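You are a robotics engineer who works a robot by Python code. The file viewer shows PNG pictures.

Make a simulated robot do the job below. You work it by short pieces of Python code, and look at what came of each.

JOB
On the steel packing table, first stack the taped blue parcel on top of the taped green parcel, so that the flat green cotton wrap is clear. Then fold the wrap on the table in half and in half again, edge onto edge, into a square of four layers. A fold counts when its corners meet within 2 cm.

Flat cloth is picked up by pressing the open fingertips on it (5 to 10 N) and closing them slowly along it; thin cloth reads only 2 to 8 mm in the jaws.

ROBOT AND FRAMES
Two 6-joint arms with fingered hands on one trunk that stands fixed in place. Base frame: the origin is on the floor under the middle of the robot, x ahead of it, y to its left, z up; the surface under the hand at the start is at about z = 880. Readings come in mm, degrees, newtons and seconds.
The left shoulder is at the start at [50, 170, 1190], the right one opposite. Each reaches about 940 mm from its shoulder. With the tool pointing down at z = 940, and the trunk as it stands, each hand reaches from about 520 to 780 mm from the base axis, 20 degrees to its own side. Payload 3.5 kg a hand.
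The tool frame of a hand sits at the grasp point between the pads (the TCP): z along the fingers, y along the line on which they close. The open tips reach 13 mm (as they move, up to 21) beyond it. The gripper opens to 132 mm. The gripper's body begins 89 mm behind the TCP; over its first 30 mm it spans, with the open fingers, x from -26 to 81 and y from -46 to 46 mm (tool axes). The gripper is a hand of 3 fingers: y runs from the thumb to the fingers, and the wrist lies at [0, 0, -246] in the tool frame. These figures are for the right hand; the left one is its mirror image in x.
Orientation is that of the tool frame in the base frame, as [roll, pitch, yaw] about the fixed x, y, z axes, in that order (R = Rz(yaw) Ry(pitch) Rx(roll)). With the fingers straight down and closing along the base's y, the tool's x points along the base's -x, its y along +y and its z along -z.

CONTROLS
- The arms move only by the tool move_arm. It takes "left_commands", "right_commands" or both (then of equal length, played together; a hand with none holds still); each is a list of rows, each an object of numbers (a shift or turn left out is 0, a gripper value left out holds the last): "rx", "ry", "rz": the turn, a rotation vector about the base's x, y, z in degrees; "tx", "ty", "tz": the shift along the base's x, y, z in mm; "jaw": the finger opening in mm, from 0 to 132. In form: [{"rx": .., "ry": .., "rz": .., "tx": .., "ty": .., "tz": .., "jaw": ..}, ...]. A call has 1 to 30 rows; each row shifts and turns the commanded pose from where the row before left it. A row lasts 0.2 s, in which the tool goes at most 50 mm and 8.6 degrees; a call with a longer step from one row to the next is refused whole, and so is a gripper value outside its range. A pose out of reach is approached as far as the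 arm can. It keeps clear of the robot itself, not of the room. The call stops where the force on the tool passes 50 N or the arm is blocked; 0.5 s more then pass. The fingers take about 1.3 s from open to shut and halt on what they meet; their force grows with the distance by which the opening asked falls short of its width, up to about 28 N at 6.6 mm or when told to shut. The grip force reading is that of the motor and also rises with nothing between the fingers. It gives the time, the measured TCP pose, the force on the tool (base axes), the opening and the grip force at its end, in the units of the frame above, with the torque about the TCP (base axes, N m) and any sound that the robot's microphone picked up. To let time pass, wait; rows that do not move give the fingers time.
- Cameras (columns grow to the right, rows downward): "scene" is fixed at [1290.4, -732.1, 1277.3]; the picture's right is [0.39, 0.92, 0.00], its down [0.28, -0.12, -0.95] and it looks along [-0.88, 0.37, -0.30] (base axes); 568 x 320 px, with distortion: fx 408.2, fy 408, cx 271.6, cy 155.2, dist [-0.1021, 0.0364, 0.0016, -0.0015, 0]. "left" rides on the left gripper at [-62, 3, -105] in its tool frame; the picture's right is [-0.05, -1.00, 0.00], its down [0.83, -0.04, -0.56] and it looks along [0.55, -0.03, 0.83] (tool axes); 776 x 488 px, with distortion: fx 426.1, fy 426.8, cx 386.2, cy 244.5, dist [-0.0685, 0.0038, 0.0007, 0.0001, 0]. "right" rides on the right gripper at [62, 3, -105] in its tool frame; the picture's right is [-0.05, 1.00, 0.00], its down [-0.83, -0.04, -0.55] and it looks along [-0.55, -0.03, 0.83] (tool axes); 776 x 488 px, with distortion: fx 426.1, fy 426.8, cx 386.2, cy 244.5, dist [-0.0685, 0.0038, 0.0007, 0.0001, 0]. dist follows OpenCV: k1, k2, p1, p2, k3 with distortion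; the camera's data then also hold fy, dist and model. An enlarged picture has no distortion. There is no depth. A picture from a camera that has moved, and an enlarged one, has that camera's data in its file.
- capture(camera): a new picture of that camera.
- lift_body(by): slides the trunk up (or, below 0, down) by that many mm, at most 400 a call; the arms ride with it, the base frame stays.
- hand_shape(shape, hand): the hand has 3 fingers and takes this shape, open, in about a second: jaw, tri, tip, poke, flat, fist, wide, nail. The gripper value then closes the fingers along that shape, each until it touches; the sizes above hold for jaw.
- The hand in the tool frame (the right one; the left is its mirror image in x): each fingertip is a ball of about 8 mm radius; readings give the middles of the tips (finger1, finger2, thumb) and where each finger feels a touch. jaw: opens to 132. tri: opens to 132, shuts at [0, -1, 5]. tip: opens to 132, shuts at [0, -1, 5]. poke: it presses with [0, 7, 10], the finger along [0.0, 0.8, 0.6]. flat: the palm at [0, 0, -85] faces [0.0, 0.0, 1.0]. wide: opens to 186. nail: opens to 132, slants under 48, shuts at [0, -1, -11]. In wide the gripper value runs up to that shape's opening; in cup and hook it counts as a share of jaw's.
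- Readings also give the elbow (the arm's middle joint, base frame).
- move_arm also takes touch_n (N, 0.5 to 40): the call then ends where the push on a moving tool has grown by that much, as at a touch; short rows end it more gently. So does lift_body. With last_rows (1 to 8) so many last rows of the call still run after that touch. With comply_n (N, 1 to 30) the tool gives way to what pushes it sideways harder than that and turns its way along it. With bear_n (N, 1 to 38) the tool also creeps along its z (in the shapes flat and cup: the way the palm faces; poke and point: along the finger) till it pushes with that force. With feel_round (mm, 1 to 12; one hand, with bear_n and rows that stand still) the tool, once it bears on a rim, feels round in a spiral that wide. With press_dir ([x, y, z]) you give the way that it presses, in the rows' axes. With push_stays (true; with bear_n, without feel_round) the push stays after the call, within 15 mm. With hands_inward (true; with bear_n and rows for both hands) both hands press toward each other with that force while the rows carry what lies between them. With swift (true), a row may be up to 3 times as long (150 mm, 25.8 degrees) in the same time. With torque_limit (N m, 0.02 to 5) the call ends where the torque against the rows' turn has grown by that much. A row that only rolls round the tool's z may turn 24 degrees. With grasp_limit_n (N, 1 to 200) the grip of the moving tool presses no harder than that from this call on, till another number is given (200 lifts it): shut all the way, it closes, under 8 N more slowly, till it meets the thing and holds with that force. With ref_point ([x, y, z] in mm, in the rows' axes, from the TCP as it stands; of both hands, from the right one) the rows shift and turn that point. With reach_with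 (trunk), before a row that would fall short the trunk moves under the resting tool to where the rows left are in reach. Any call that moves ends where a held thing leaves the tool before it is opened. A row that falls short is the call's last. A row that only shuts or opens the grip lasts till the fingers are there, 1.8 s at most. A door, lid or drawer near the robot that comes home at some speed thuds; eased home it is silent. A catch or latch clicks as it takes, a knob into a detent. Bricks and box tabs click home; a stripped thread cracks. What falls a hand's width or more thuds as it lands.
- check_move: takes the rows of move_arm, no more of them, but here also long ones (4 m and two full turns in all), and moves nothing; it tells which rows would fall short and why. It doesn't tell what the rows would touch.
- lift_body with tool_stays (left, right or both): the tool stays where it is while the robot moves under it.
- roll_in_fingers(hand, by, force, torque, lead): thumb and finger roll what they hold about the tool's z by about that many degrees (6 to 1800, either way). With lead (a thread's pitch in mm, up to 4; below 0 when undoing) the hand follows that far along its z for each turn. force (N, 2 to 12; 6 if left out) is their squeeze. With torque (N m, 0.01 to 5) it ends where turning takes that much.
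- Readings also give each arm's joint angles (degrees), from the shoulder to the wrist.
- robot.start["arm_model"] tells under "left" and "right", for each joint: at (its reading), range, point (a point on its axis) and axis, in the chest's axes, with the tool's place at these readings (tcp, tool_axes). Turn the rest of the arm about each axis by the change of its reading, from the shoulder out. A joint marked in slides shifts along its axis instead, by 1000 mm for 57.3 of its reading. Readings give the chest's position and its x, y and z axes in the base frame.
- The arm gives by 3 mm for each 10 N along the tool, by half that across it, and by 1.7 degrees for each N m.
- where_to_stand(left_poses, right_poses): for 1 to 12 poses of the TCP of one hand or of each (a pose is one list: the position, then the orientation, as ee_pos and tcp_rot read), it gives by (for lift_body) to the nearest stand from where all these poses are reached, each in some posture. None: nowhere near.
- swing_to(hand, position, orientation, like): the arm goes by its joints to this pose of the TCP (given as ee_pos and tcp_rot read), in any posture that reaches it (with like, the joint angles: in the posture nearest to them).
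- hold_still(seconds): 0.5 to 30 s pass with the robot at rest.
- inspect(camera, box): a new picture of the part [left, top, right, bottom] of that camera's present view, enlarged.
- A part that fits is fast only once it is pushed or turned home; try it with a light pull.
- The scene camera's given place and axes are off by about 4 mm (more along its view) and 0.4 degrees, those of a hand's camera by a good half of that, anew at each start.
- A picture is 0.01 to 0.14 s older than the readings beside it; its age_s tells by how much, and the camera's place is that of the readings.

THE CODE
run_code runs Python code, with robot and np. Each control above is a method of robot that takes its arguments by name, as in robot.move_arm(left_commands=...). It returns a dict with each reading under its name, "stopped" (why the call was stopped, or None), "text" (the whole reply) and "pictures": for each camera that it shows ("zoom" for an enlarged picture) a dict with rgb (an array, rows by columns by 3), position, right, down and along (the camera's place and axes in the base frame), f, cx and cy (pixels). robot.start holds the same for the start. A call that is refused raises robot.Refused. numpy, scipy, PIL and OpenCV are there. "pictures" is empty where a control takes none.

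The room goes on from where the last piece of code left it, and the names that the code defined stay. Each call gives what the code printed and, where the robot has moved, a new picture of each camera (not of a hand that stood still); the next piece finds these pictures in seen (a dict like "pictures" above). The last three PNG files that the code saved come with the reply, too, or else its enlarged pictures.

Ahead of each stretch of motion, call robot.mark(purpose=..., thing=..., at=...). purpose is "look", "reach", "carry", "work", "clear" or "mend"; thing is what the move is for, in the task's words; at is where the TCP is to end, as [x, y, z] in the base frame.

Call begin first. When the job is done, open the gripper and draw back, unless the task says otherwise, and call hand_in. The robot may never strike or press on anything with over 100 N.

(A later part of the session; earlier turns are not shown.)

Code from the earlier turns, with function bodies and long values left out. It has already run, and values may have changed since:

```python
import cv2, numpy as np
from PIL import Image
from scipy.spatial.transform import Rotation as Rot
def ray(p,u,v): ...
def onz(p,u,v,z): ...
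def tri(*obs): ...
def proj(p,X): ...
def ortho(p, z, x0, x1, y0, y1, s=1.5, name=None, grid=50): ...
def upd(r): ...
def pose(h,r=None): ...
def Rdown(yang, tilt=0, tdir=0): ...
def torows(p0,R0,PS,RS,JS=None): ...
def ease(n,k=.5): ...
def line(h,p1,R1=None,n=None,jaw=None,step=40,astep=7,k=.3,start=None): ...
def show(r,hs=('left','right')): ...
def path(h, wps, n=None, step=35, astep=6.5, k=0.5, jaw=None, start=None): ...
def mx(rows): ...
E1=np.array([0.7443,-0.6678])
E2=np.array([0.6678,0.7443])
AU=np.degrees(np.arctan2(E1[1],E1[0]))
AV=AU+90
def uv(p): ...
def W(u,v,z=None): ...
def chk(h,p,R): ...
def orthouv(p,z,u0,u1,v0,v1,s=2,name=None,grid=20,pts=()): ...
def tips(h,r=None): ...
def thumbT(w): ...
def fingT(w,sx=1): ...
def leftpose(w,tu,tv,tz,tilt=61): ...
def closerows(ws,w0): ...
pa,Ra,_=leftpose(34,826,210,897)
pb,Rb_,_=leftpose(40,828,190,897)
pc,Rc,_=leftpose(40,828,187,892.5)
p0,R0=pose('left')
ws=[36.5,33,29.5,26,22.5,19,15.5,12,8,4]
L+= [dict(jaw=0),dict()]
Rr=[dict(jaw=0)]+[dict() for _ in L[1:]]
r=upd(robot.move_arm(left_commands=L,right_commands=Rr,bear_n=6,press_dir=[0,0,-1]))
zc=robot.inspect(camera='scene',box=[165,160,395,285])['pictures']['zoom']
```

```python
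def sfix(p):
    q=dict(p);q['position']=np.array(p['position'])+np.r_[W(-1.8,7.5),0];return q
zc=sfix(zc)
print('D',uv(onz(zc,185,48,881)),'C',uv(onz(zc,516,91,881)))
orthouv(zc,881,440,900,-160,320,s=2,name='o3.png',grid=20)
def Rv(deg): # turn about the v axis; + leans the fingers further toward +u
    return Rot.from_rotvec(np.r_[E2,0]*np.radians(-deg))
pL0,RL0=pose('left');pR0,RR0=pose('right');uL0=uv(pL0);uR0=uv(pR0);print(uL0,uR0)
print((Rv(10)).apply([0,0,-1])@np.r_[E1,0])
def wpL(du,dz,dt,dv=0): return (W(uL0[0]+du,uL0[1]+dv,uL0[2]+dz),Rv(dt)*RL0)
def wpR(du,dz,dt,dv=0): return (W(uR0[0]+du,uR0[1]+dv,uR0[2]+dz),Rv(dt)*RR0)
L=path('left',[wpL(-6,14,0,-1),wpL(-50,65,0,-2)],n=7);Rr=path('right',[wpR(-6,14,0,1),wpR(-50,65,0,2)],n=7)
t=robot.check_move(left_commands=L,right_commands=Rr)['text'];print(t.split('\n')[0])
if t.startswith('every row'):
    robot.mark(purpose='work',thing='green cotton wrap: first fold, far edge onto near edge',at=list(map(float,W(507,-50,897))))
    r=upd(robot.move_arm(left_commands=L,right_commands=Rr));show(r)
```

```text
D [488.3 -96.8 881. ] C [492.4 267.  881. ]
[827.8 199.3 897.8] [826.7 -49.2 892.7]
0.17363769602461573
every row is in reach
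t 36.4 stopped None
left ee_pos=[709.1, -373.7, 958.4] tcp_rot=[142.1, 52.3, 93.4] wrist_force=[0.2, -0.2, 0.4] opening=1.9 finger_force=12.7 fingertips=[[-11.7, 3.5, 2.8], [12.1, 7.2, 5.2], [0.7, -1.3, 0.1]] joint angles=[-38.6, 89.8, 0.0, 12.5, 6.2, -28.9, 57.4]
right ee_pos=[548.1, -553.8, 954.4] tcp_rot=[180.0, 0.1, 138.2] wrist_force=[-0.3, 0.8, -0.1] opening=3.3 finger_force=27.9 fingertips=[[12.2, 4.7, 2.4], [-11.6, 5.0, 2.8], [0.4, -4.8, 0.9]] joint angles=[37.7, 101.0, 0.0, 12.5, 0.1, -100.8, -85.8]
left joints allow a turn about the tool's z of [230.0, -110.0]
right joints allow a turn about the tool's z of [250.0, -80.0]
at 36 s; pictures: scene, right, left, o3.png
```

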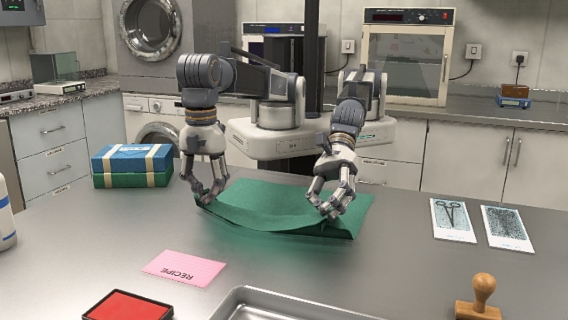

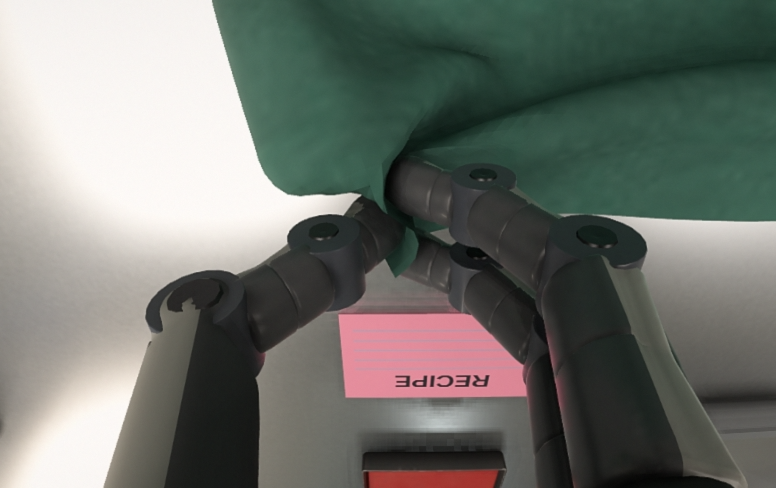

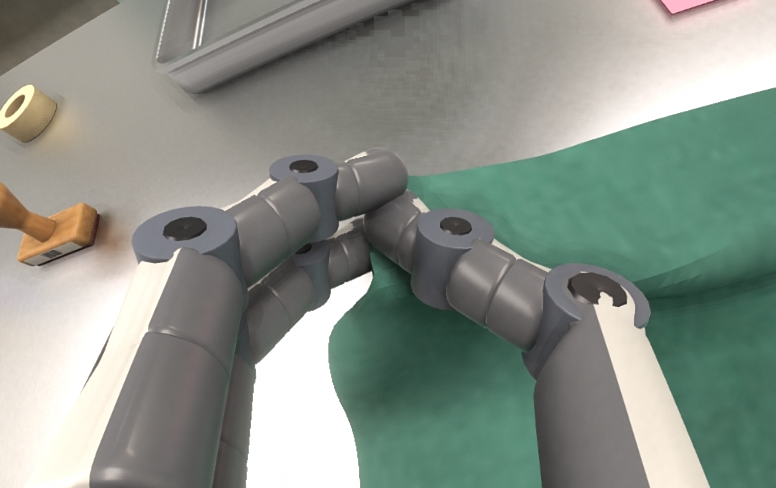

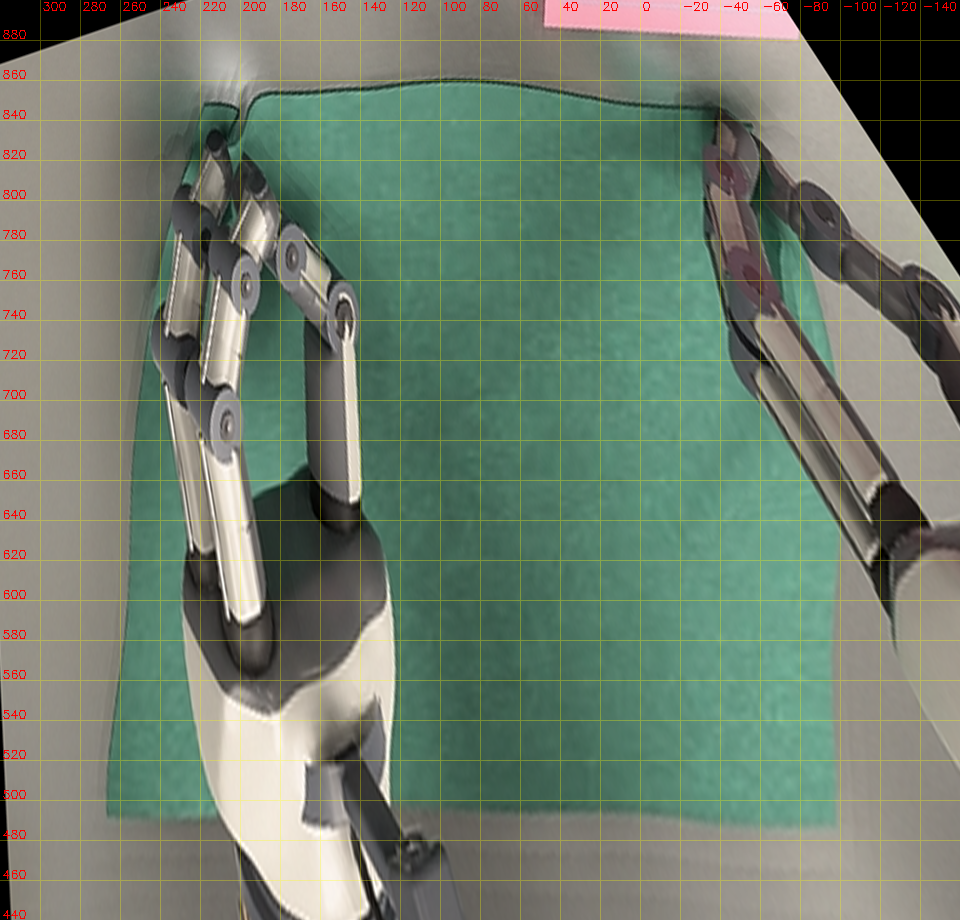

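```python
zc=sfix(robot.inspect(camera='scene',box=[175,150,395,274])['pictures']['zoom'])
a2=robot.inspect(camera='scene',box=[280,185,386,250])['pictures']['zoom']
a1=robot.inspect(camera='scene',box=[180,175,286,240])['pictures']['zoom']
```

```text
at 37 s; pictures: 071_zoom.png, 072_zoom.png, 073_zoom.png
```

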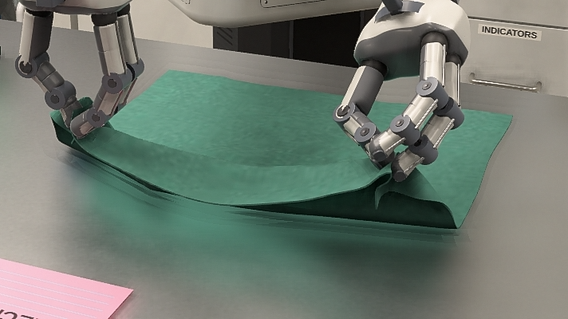

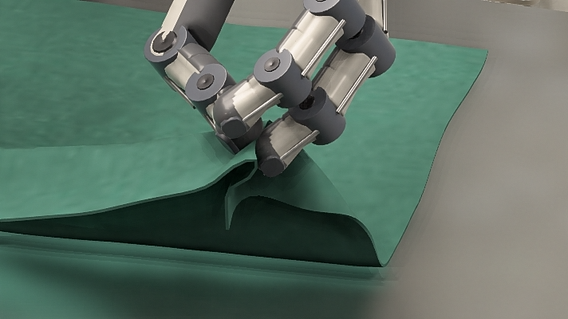

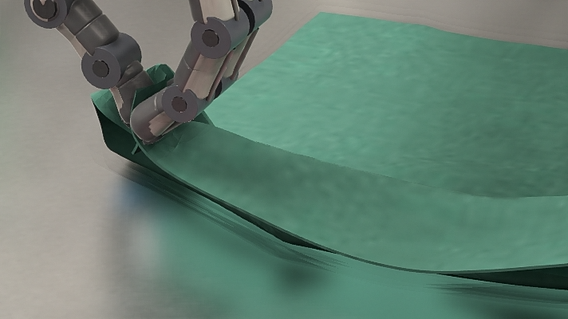

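```python
o,d=ray(zc,230,205)
for z in (900,910,920,930): print(uv(onz(zc,230,205,z)))
print('D',uv(onz(zc,169,70,881)),'C',uv(onz(zc,512,115,881)))
L=path('left',[wpL(-105,125,-2,5),wpL(-160,150,-6,7)],n=7);Rr=path('right',[wpR(-105,125,0,-5),wpR(-160,153,0,-7)],n=7)
t=robot.check_move(left_commands=L,right_commands=Rr)['text'];print(t.split('\n')[0])
if t.startswith('every row'):
    r=upd(robot.move_arm(left_commands=L,right_commands=Rr));show(r)
    zc=sfix(robot.inspect(camera='scene',box=[175,125,395,249])['pictures']['zoom'])
```

```text
[784.8  82.1 900. ]
[802.4  88.5 910. ]
[820.  95. 920.]
[837.5 101.4 930. ]
D [486.6 -96.2 881. ] C [492.  266.4 881. ]
every row is in reach
t 38.4 stopped None
left ee_pos=[634.2, -292.5, 1047.6] tcp_rot=[148.2, 48.0, 97.9] wrist_force=[-2.4, -2.9, -0.4] opening=0.0 finger_force=28.1 fingertips=[[-12.3, 1.0, 1.6], [12.6, 5.8, 4.6], [0.7, -1.3, 0.1]] joint angles=[-37.0, 101.2, 0.0, 7.6, 5.9, -46.2, 57.4]
right ee_pos=[457.1, -485.2, 1046.0] tcp_rot=[179.8, 0.2, 138.2] wrist_force=[2.7, 2.2, 0.3] opening=3.2 finger_force=27.8 fingertips=[[12.2, 4.7, 2.4], [-11.6, 5.0, 2.8], [0.4, -4.8, 0.9]] joint angles=[37.8, 112.4, 0.0, 7.8, 0.2, -112.1, -86.0]
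left joints allow a turn about the tool's z of [230.0, -110.0]
right joints allow a turn about the tool's z of [250.0, -80.0]
at 38 s; pictures: scene, right, left, 076_zoom.png
```

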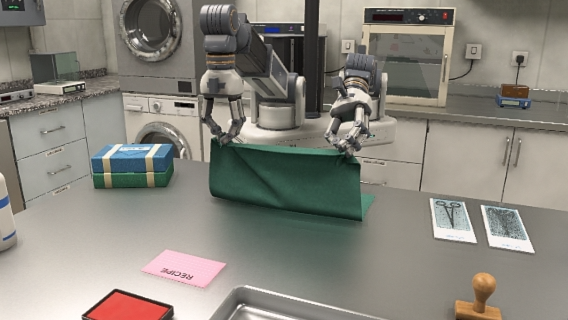

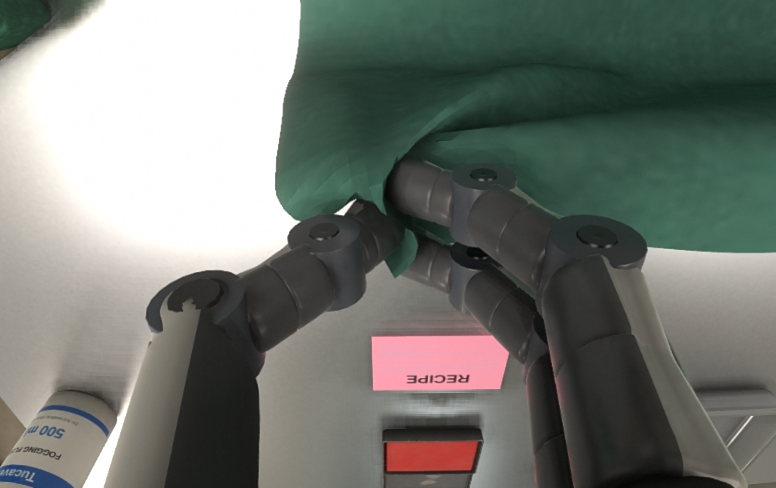

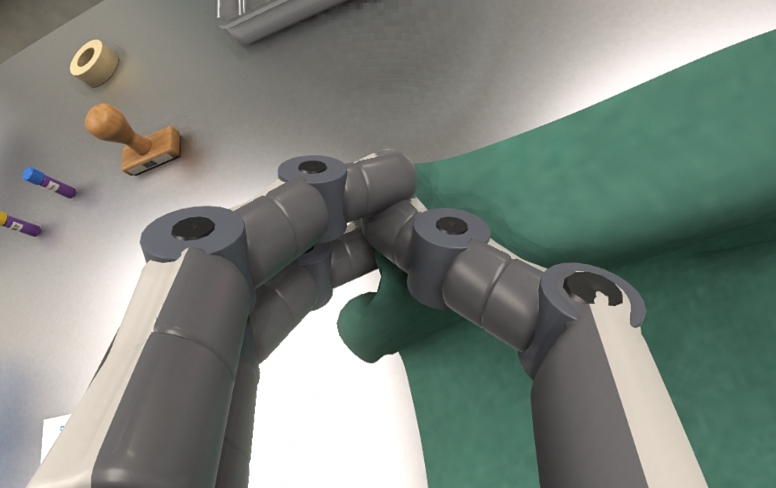

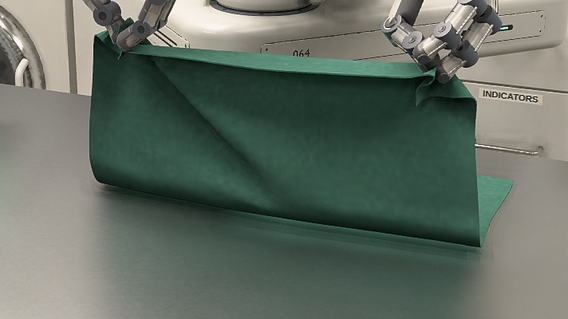

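```python
P5=dict(seen)
a2=sfix(robot.inspect(camera='scene',box=[295,125,391,179])['pictures']['zoom'])
a1=sfix(robot.inspect(camera='scene',box=[185,115,281,169])['pictures']['zoom'])
print(tips('left'));print(tips('right'))
print('crease R',uv(onz(zc,100,185,881)),'crease L',uv(onz(zc,480,247,881)),'C',uv(onz(zc,514,180,881)))
```

```text
[[ 675.2  201.4 1056.2]
 [ 666.2  216.5 1037.7]
 [ 666.8  204.9 1046.6]]
[[ 652.   -51.2 1043.6]
 [ 675.8  -50.9 1043.3]
 [ 663.8  -60.7 1045.1]]
crease R [ 633.1 -104.5  881. ] crease L [646.4 253.6 881. ] C [492.9 267.3 881. ]
at 39 s; pictures: 078_zoom.png, 079_zoom.png
```

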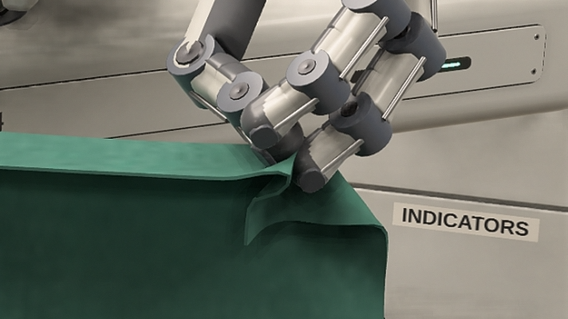

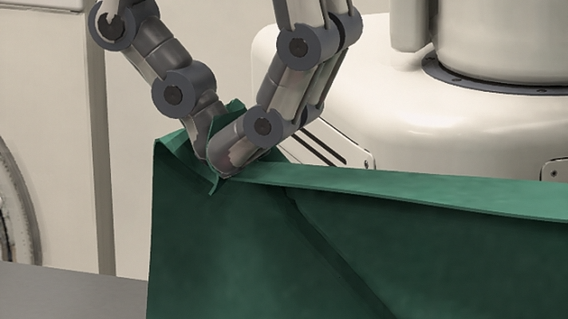

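```python
L=path('left',[wpL(-152,124,-5,5),wpL(-195,84,-3,5),wpL(-243,44,-2,5)],n=11);Rr=path('right',[wpR(-152,127,0,-5),wpR(-195,87,0,-5),wpR(-244,47,0,-5)],n=11)
t=robot.check_move(left_commands=L,right_commands=Rr)['text'];print(t.split('\n')[0])
if t.startswith('every row'):
    r=upd(robot.move_arm(left_commands=L,right_commands=Rr));show(r)
    zc=sfix(robot.inspect(camera='scene',box=[185,135,395,253])['pictures']['zoom'])
    print(tips('left'));print(tips('right'))
```

```text
every row is in reach
t 42.3 stopped None
left ee_pos=[573.7, -240.2, 942.5] tcp_rot=[144.1, 50.5, 95.0] wrist_force=[-1.3, -1.5, 0.3] opening=0.0 finger_force=12.9 fingertips=[[-12.2, 3.3, 2.2], [11.0, 6.9, 4.2], [0.8, -0.7, 1.1]] joint angles=[-36.2, 88.5, 0.0, 1.9, 9.9, -30.1, 52.6]
right ee_pos=[398.6, -429.3, 939.4] tcp_rot=[179.9, 0.2, 138.2] wrist_force=[1.4, 1.5, 0.1] opening=3.2 finger_force=27.8 fingertips=[[12.2, 4.7, 2.4], [-11.6, 5.0, 2.8], [0.4, -4.8, 0.9]] joint angles=[36.8, 103.7, 0.0, 1.5, 0.1, -103.4, -84.9]
left joints allow a turn about the tool's z of [220.0, -120.0]
right joints allow a turn about the tool's z of [250.0, -80.0]
[[595.7 202.  952. ]
 [587.4 215.3 934.4]
 [587.8 204.1 941.1]]
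[[571.2 -48.7 937. ]
 [595.  -48.3 936.6]
 [583.  -58.1 938.5]]
at 42 s; pictures: scene, right, left, 082_zoom.png
```

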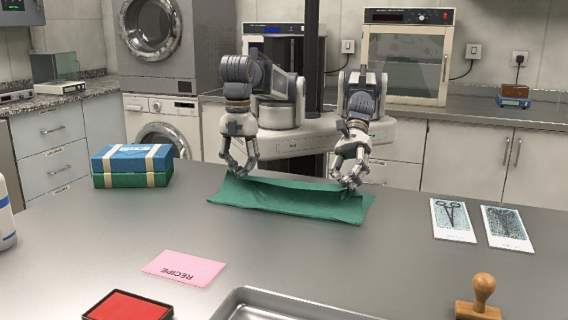

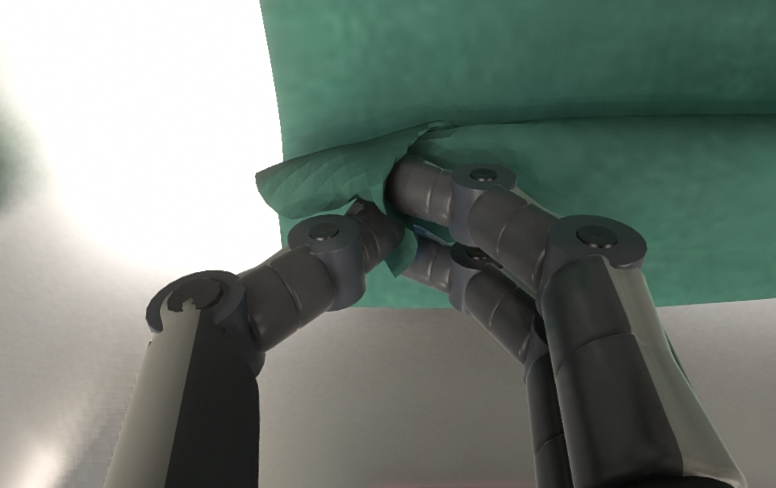

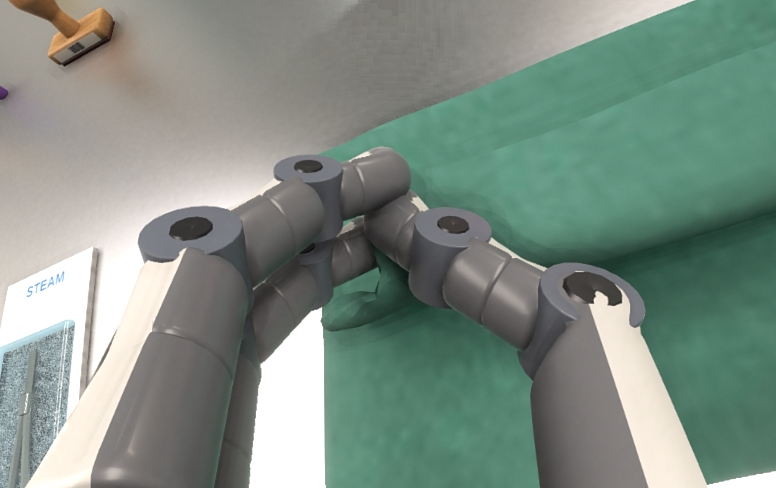

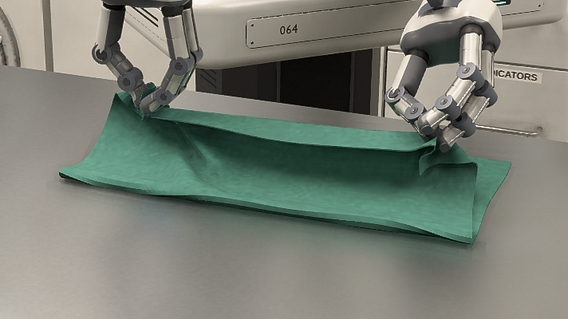

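```python
P6=dict(seen)
print('crease R',uv(onz(zc,60,178,882)),'mid',uv(onz(zc,270,212,882)),'L',uv(onz(zc,472,243,882)),'C',uv(onz(zc,511,162,881)))
print('right cam crease',[uv(onz(P6['right'],*q,885)) for q in[(365,307),(450,309),(770,301)]],'side',[uv(onz(P6['right'],*q,881)) for q in[(260,3),(282,140)]])
print('left cam crease',[uv(onz(P6['left'],*q,885)) for q in[(335,148),(450,100),(690,3)]],'side',[uv(onz(P6['left'],*q,881)) for q in[(324,340),(326,485)]],'near',[uv(onz(P6['left'],*q,881)) for q in[(712,484),(772,473)]])
a2=sfix(robot.inspect(camera='scene',box=[300,170,396,234])['pictures']['zoom'])
a1=sfix(robot.inspect(camera='scene',box=[195,155,291,215])['pictures']['zoom'])
```

```text
crease R [ 661.2 -107.3  882. ] mid [666.2  88.4 882. ] L [667.5 252.8 882. ] C [492.9 266.4 881. ]
right cam crease [array([665.2, -68.8, 885. ]), array([668.9, -26.4, 885. ]), array([674.6, 144.3, 885. ])] side [array([530. , -94.3, 881. ]), array([578.9, -95.3, 881. ])]
left cam crease [array([670.4, 235.3, 885. ]), array([671., 174., 885.]), array([673.1,  59.6, 885. ])] side [array([577.6, 257.7, 881. ]), array([522.5, 265.7, 881. ])] near [array([497.7, 139.4, 881. ]), array([496.5, 122.1, 881. ])]
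at 42 s; pictures: 084_zoom.png, 085_zoom.png
```

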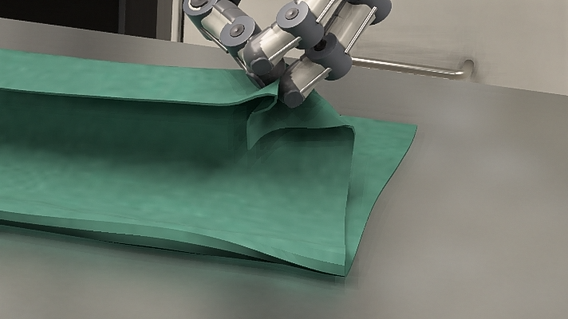

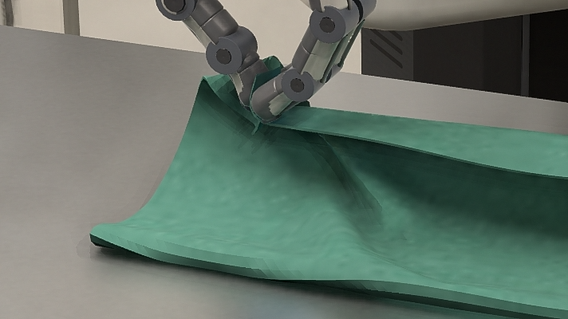

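```python
L=path('left',[wpL(-257,28,-2,5),wpL(-267,11,-3,4)],n=6);Rr=path('right',[wpR(-259,30,-2,-5),wpR(-270,12,-4,-4)],n=6)
t=robot.check_move(left_commands=L,right_commands=Rr)['text'];print(t.split('\n')[0])
if t.startswith('every row'):
    r=upd(robot.move_arm(left_commands=L,right_commands=Rr));show(r)
    print(tips('left'));print(tips('right'))
    a2=sfix(robot.inspect(camera='scene',box=[295,175,391,235])['pictures']['zoom'])
    a1=sfix(robot.inspect(camera='scene',box=[197,160,293,220])['pictures']['zoom'])
```

```text
every row is in reach
t 44.0 stopped None
left ee_pos=[553.3, -221.3, 907.2] tcp_rot=[145.1, 50.5, 95.6] wrist_force=[-1.3, -1.3, 0.2] opening=0.0 finger_force=12.3 fingertips=[[-12.1, 2.1, 3.3], [12.1, 6.9, 5.7], [0.8, -0.7, 1.1]] joint angles=[-35.8, 84.1, 0.0, 0.6, 12.4, -26.1, 50.2]
right ee_pos=[379.2, -412.4, 904.8] tcp_rot=[-179.9, -3.6, 138.1] wrist_force=[0.7, 0.6, 0.5] opening=3.2 finger_force=27.8 fingertips=[[12.2, 4.7, 2.4], [-11.6, 5.0, 2.8], [0.4, -4.8, 0.9]] joint angles=[36.4, 99.4, 0.0, 0.5, 0.0, -103.0, -84.5]
left joints allow a turn about the tool's z of [220.0, -120.0]
right joints allow a turn about the tool's z of [250.0, -80.0]
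[[568.6 201.5 915.6]
 [560.4 216.2 897.4]
 [560.  204.5 905.8]]
[[545.3 -49.  903.2]
 [569.  -48.7 901.3]
 [557.2 -58.5 903.9]]
at 44 s; pictures: scene, right, left, 088_zoom.png, 089_zoom.png
```

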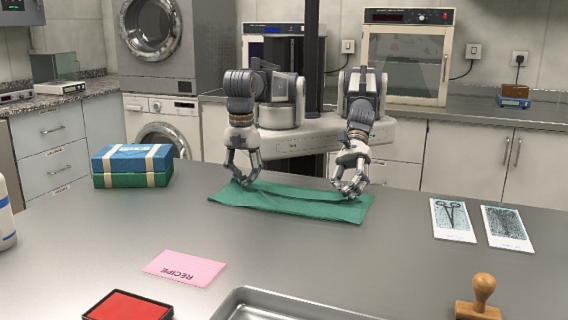

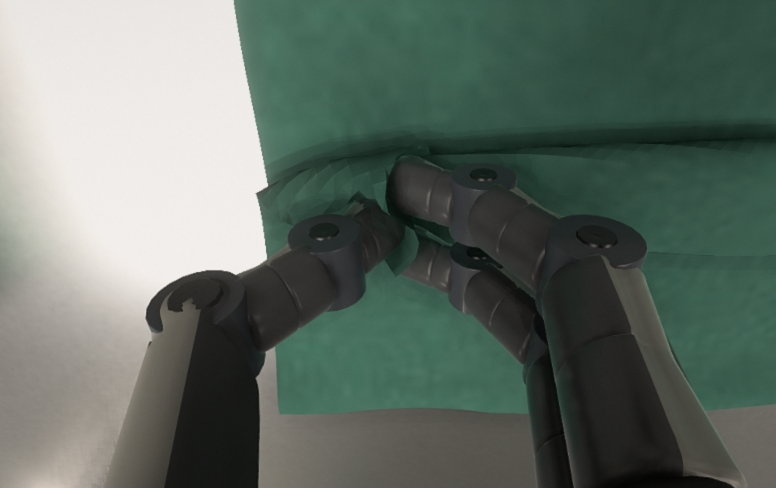

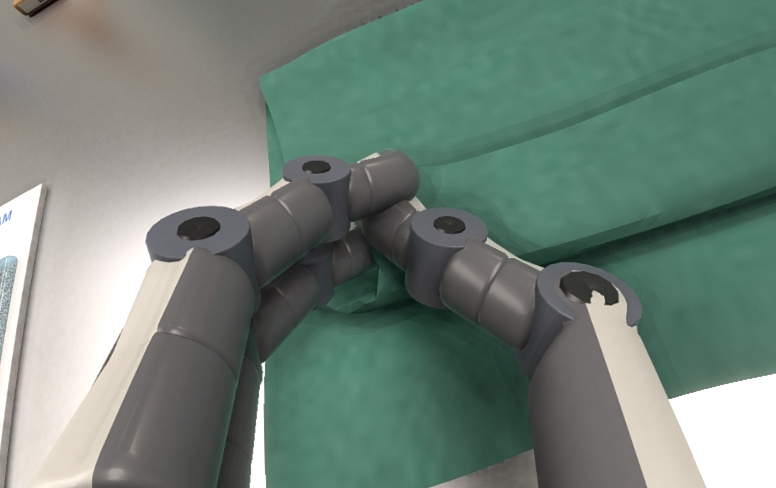

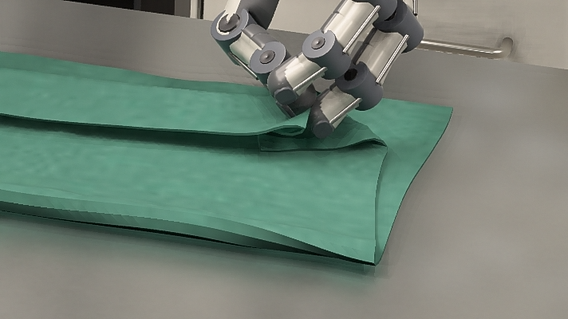

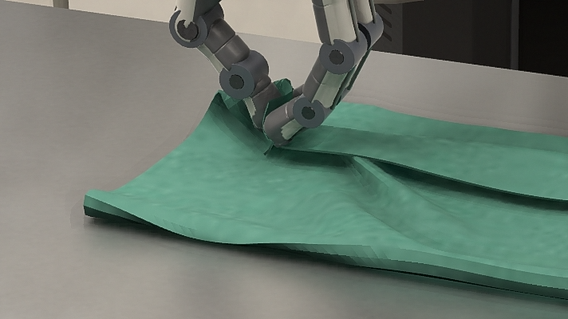

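```python
P7=dict(seen)
pr,pl=P7['right'],P7['left']
print('R crease',[uv(onz(pr,*q,886)) for q in[(281,414),(400,409),(520,413),(772,404)]],'front',[uv(onz(pr,*q,895)) for q in[(258,193),(400,155),(600,148),(772,137)]],'edge',[uv(onz(pr,*q,893)) for q in[(670,256),(772,256)]])
print('L crease',[uv(onz(pl,*q,885)) for q in[(260,79),(340,35),(430,2)]],'front',[uv(onz(pl,*q,893)) for q in[(330,308),(540,261),(770,188)]],'edge',[uv(onz(pl,*q,893)) for q in[(425,165),(600,112),(770,45)]],'near',[uv(onz(pl,*q,881)) for q in[(432,486),(530,450),(670,399),(772,374)]])
print('scene crease',uv(onz(a1,88,214,882)),uv(onz(a2,376,264,882)),'C',uv(onz(a2,452,108,881)))
print('left corner tip',uv(onz(a2,258,150,885)))
orthouv(pl,888,460,700,60,300,s=3,name='o4.png');orthouv(pr,888,460,700,-140,100,s=3,name='o5.png')
```

```text
R crease [array([ 662.5, -107.7,  886. ]), array([660.6, -53.1, 886. ]), array([666.3,   1.4, 886. ]), array([670.9, 124.5, 886. ])] front [array([550.2, -92.5, 895. ]), array([540.5, -49.2, 895. ]), array([540.7,   8.4, 895. ]), array([538.5,  60.5, 895. ])] edge [array([579.9,  41.3, 893. ]), array([581.6,  79.5, 893. ])]
L crease [array([670.7, 253.5, 885. ]), array([674.9, 210.4, 885. ]), array([670. , 167.8, 885. ])] front [array([546.4, 231.9, 893. ]), array([540.5, 167.8, 893. ]), array([539.9, 106. , 893. ])] edge [array([584.2, 190.5, 893. ]), array([580. , 134.3, 893. ]), array([582. ,  80.8, 893. ])] near [array([491.3, 215.3, 881. ]), array([494.7, 186.6, 881. ]), array([498.3, 148.5, 881. ]), array([497.5, 123.3, 881. ])]
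scene crease [ 654.6 -107.3  882. ] [665.3 253.  882. ] C [493.4 266.7 881. ]
left corner tip [578.7 190.7 885. ]
at 44 s; pictures: o4.png, o5.png
```

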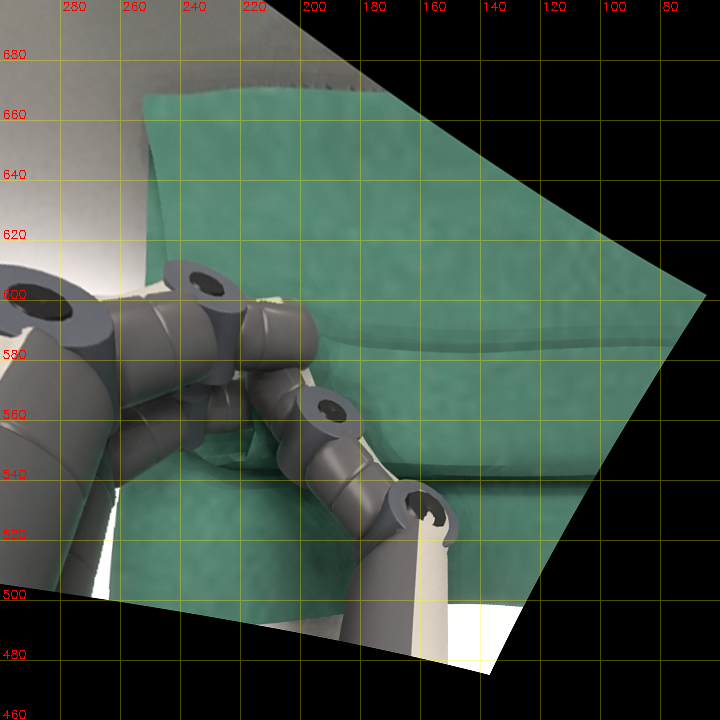

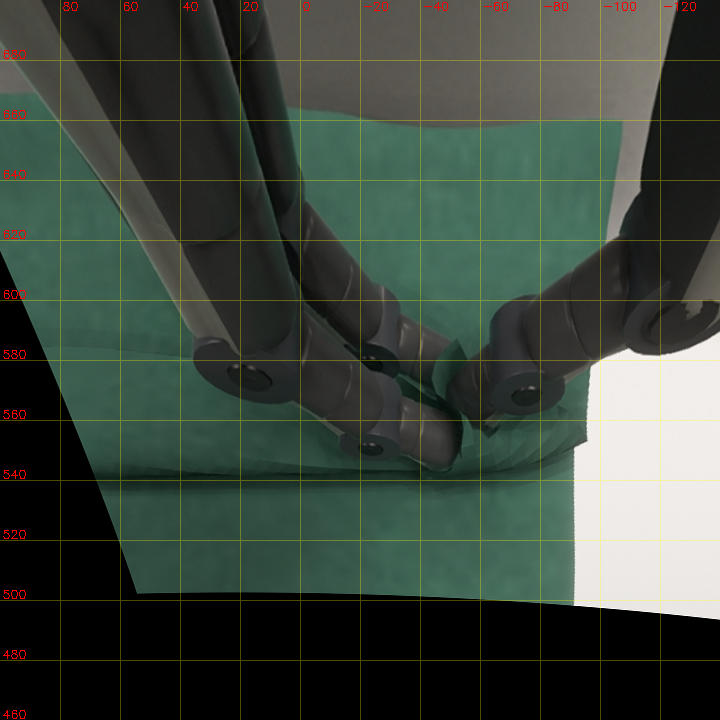

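```python
pL,RLn=pose('left')
pt,Rt,ph=leftpose(36,558,196,904,tilt=58);print(uv(pt),ph)
L=path('left',[(pt,Rt)],n=5,jaw=[10,16,23,30,36],k=.2)
Rr=[dict(jaw=j,tz=0.8,tx=float(-1.5*E2[0]),ty=float(-1.5*E2[1])) for j in (10,16,23,30,36)]
t=robot.check_move(left_commands=L,right_commands=Rr)['text'];print(t.split('\n')[0])
if t.startswith('every row'):
    r=upd(robot.move_arm(left_commands=L,right_commands=Rr));show(r)
    print(tips('left'));print(tips('right'))
    a2=sfix(robot.inspect(camera='scene',box=[295,175,391,235])['pictures']['zoom'])
    a1=sfix(robot.inspect(camera='scene',box=[197,160,293,220])['pictures']['zoom'])
```

```text
[557.4 223.2 911.1] 11.280397827868155
every row is in reach
t 45.5 stopped None
left ee_pos=[564.6, -207.0, 912.2] tcp_rot=[162.6, 56.1, 117.6] wrist_force=[-0.9, -0.9, -0.4] opening=33.7 finger_force=0.0 fingertips=[[-12.4, 26.6, 5.1], [11.5, 26.4, 5.8], [-0.1, -26.4, 4.2]] joint angles=[-33.5, 85.0, 0.0, 0.6, 14.9, -28.2, 61.1]
right ee_pos=[373.5, -418.3, 909.7] tcp_rot=[-179.9, -3.6, 138.1] wrist_force=[0.1, 0.0, -0.1] opening=33.7 finger_force=0.0 fingertips=[[12.0, 26.5, 5.6], [-11.9, 26.0, 5.4], [0.4, -27.7, 4.8]] joint angles=[37.5, 100.1, 0.0, 0.5, -0.1, -103.6, -85.6]
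left joints allow a turn about the tool's z of [230.0, -110.0]
right joints allow a turn about the tool's z of [250.0, -80.0]
[[572.  246.6 924.2]
 [560.1 251.1 904. ]
 [559.4 197.1 905.6]]
[[545.  -35.4 904.8]
 [568.9 -35.9 903.5]
 [556.6 -89.6 905. ]]
at 45 s; pictures: scene, right, left, 093_zoom.png, 094_zoom.png
```

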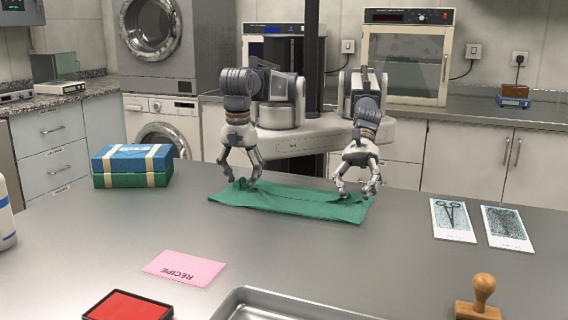

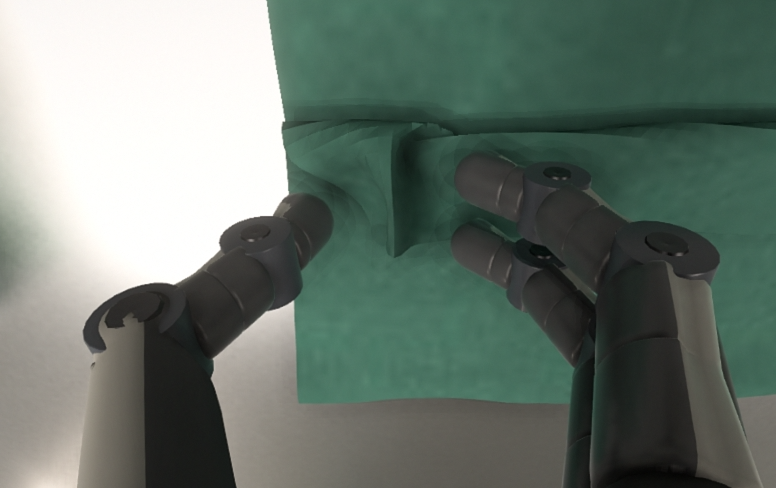

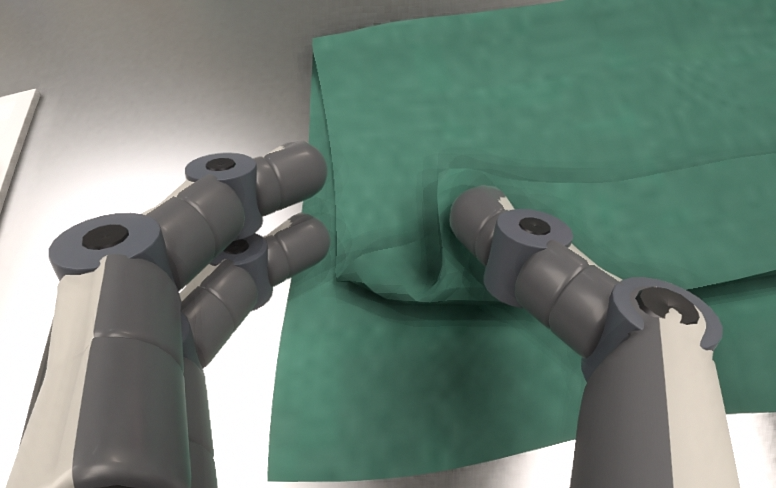

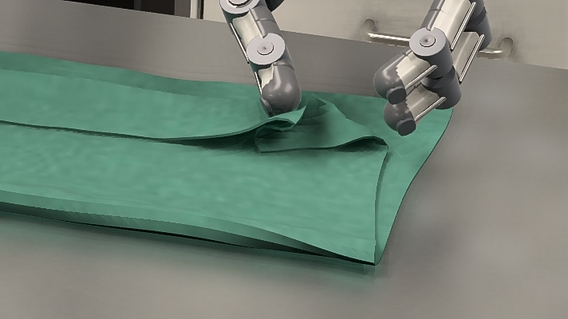

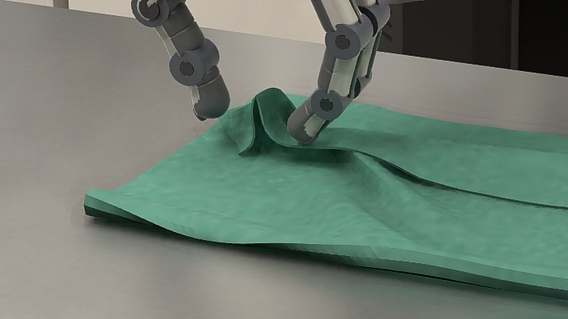

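```python
def rightpose(w,fu,fv,fz,tilt):
    R=Rdown(AV,tilt,AU+180)
    return W(fu,fv,fz)-R.apply(fingT(w,-1)),R
def lp(w,u,v,z,t):
    p,R,_=leftpose(w,u,v,z,tilt=t);return p,R
robot.mark(purpose='work',thing='green cotton wrap: brush the turned-back edge flat',at=list(map(float,W(492,-62,900))))
L=path('left',[lp(36,572,190,910,56),lp(36,598,172,905,53),lp(36,602,168,895.5,52)],n=6,jaw=36,k=.4)
Rr=path('right',[rightpose(36,585,-35,907,3),rightpose(36,616,-33,904,3),rightpose(36,620,-33,895.5,3)],n=6,jaw=36,k=.4)
s0L=lp(36,602,168,895.5,52);s0R=rightpose(36,620,-33,895.5,3)
L+=path('left',[lp(36,541,171,895.3,42)],n=7,k=.3,start=s0L)
Rr+=path('right',[rightpose(36,552,-35,895.3,10)],n=7,k=.3,start=s0R)
t=robot.check_move(left_commands=L,right_commands=Rr)['text'];print(t.split('\n')[0])
if t.startswith('every row'):
    r=upd(robot.move_arm(left_commands=L,right_commands=Rr));show(r)
    print(tips('left'));print(tips('right'))
    a2=sfix(robot.inspect(camera='scene',box=[295,175,391,235])['pictures']['zoom'])
    a1=sfix(robot.inspect(camera='scene',box=[197,160,293,220])['pictures']['zoom'])
```

```text
every row is in reach
t 48.6 stopped None
left ee_pos=[535.4, -216.3, 902.8] tcp_rot=[169.7, 40.9, 122.7] wrist_force=[0.4, -0.2, 0.0] opening=34.1 finger_force=0.0 fingertips=[[-12.4, 26.6, 5.1], [11.5, 26.4, 5.8], [0.6, -26.6, 5.4]] joint angles=[-37.1, 90.6, 0.0, 2.0, 4.3, -48.8, 71.9]
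right ee_pos=[361.6, -407.0, 903.4] tcp_rot=[-179.9, -9.8, 138.1] wrist_force=[-0.3, 0.4, 0.0] opening=33.9 finger_force=0.1 fingertips=[[12.0, 26.5, 5.6], [-11.9, 26.0, 5.4], [0.4, -27.7, 4.8]] joint angles=[37.6, 98.6, 0.0, 1.0, 0.7, -108.4, -85.5]
left joints allow a turn about the tool's z of [240.0, -100.0]
right joints allow a turn about the tool's z of [250.0, -80.0]
[[559.3 220.1 910.7]
 [542.4 224.7 894.5]
 [542.2 170.6 894.8]]
[[528.1 -35.  899.9]
 [551.7 -35.5 896. ]
 [539.7 -89.2 898.8]]
at 49 s; pictures: scene, right, left, 098_zoom.png, 099_zoom.png
```

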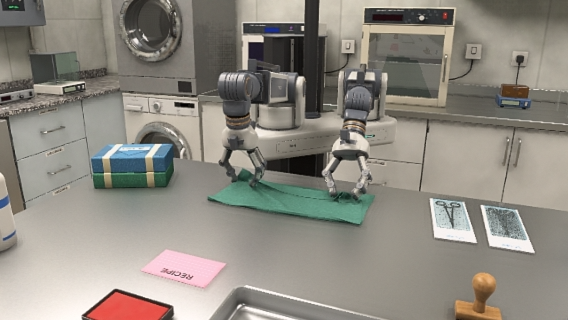

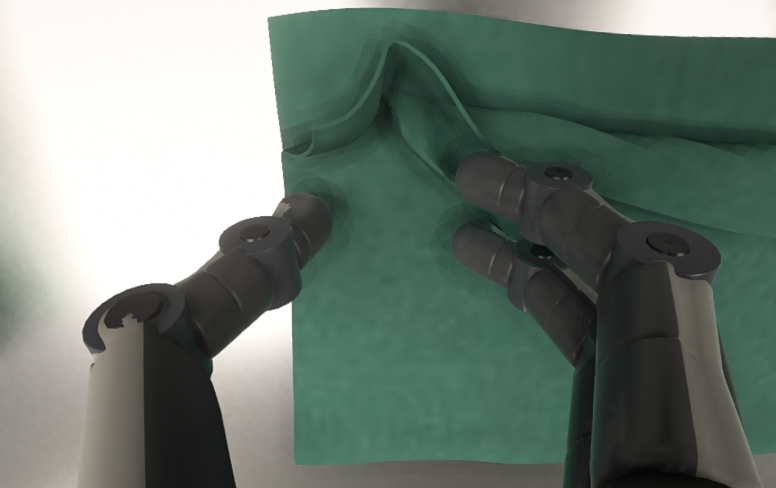

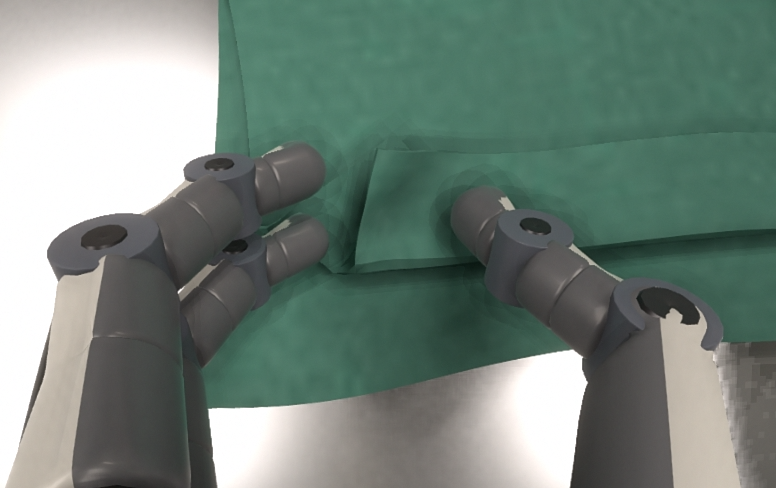

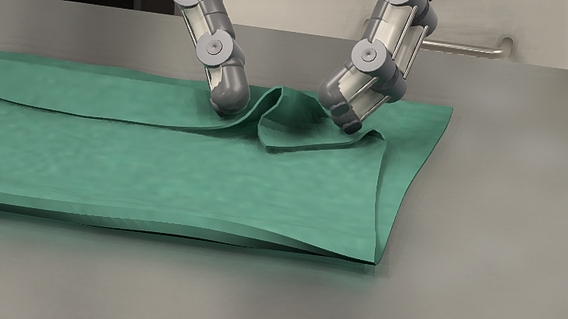

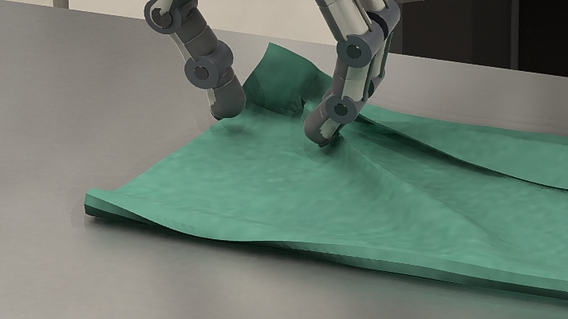

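```python
P8=dict(seen)
pr,pl=P8['right'],P8['left']
im1=orthouv(pl,888,460,640,80,290,s=3.5);im2=orthouv(pr,888,460,680,-130,80,s=3.5)
Image.fromarray(im1).save('o4.png');Image.fromarray(im2).save('o5.png')
print(tri((pl,378,149),(a2,280,88)),uv(tri((pl,378,149),(a2,280,88))[0]))
print('R crease',[uv(onz(pr,*q,886)) for q in[(296,464),(400,462),(520,464)]],'D',uv(onz(pr,268,17,881)))
zl=robot.inspect(camera='left',box=[220,110,560,330])['pictures']['zoom']
```

```text
(array([ 549.5, -228.9,  908.7]), [0.3, 0.3]) [561.8 196.6 908.7]
R crease [array([ 662.3, -109.7,  886. ]), array([662.4, -62.7, 886. ]), array([666.8,  -8.7, 886. ])] D [484.5 -94.1 881. ]
at 49 s; pictures: o4.png, o5.png
```

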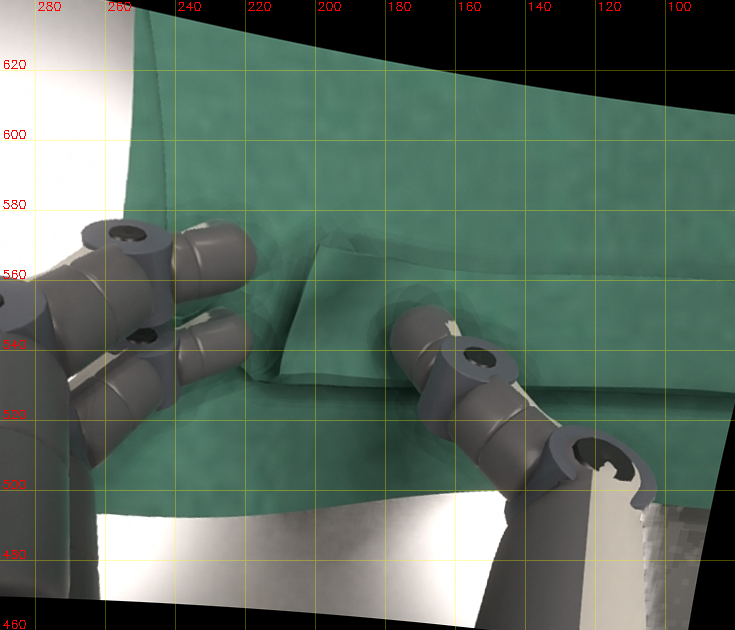

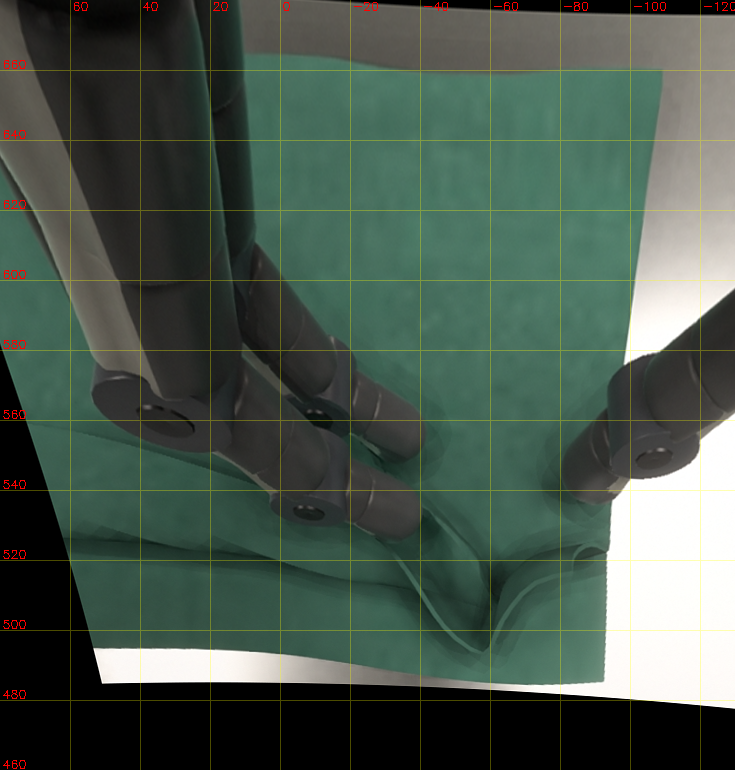

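```python
L=path('left',[lp(36,520,184,894,38),lp(36,494,202,893.5,33)],n=8,k=.3)
Rr=path('right',[rightpose(36,528,-42,895,14.5),rightpose(36,506,-52,894.5,18.5)],n=8,k=.3)
t=robot.check_move(left_commands=L,right_commands=Rr)['text'];print(t.split('\n')[0])
if t.startswith('every row'):
    r=upd(robot.move_arm(left_commands=L,right_commands=Rr));show(r)
    print(tips('left'));print(tips('right'))
    a2=sfix(robot.inspect(camera='scene',box=[295,170,391,230])['pictures']['zoom'])
    a1=sfix(robot.inspect(camera='scene',box=[197,160,293,220])['pictures']['zoom'])
```

```text
right hand would fall short: row 8 (row 8: joint 3, 5 at its end (1 is at the shoulder); short by 4.0 mm and 1.0 degrees; the last pose is in reach with the trunk moved by 50.0 mm; with reach_with the robot looks for a place from which the rows are in reach)
at 49 s; pictures: scene
```

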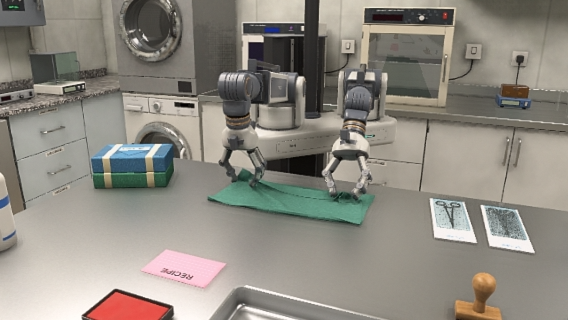

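```python
Rr=path('right',[rightpose(36,530,-41,895,14),rightpose(36,511,-50,894.5,18)],n=8,k=.3)
t=robot.check_move(left_commands=L,right_commands=Rr)['text'];print(t.split('\n')[0])
if t.startswith('every row'):
    r=upd(robot.move_arm(left_commands=L,right_commands=Rr));show(r)
    print(tips('left'));print(tips('right'))
    a2=sfix(robot.inspect(camera='scene',box=[295,170,391,230])['pictures']['zoom'])
    a1=sfix(robot.inspect(camera='scene',box=[197,160,293,220])['pictures']['zoom'])
```

```text
every row is in reach
t 50.8 stopped None
left ee_pos=[523.3, -160.0, 900.0] tcp_rot=[172.5, 32.4, 124.1] wrist_force=[-1.2, 0.1, 0.0] opening=34.5 finger_force=0.0 fingertips=[[-12.4, 26.6, 5.1], [11.5, 26.4, 5.8], [0.6, -26.6, 5.4]] joint angles=[-32.8, 93.3, 0.0, 1.3, 5.8, -60.7, 67.7]
right ee_pos=[323.6, -392.6, 900.5] tcp_rot=[179.5, -17.7, 138.2] wrist_force=[-0.3, -0.3, 0.0] opening=34.1 finger_force=0.0 fingertips=[[12.0, 26.5, 5.6], [-11.9, 26.0, 5.4], [0.4, -27.7, 4.8]] joint angles=[39.9, 97.4, 0.0, 0.5, 1.2, -115.0, -87.7]
left joints allow a turn about the tool's z of [240.0, -100.0]
right joints allow a turn about the tool's z of [0.0, 0.0]
[[513.9 253.9 905.3]
 [494.6 258.6 891.9]
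 [494.2 204.4 892.2]]
[[ 489.9  -49.6  899. ]
 [ 512.8  -50.   892. ]
 [ 501.2 -103.8  895.8]]
at 51 s; pictures: scene, right, left, 106_zoom.png, 107_zoom.png
```

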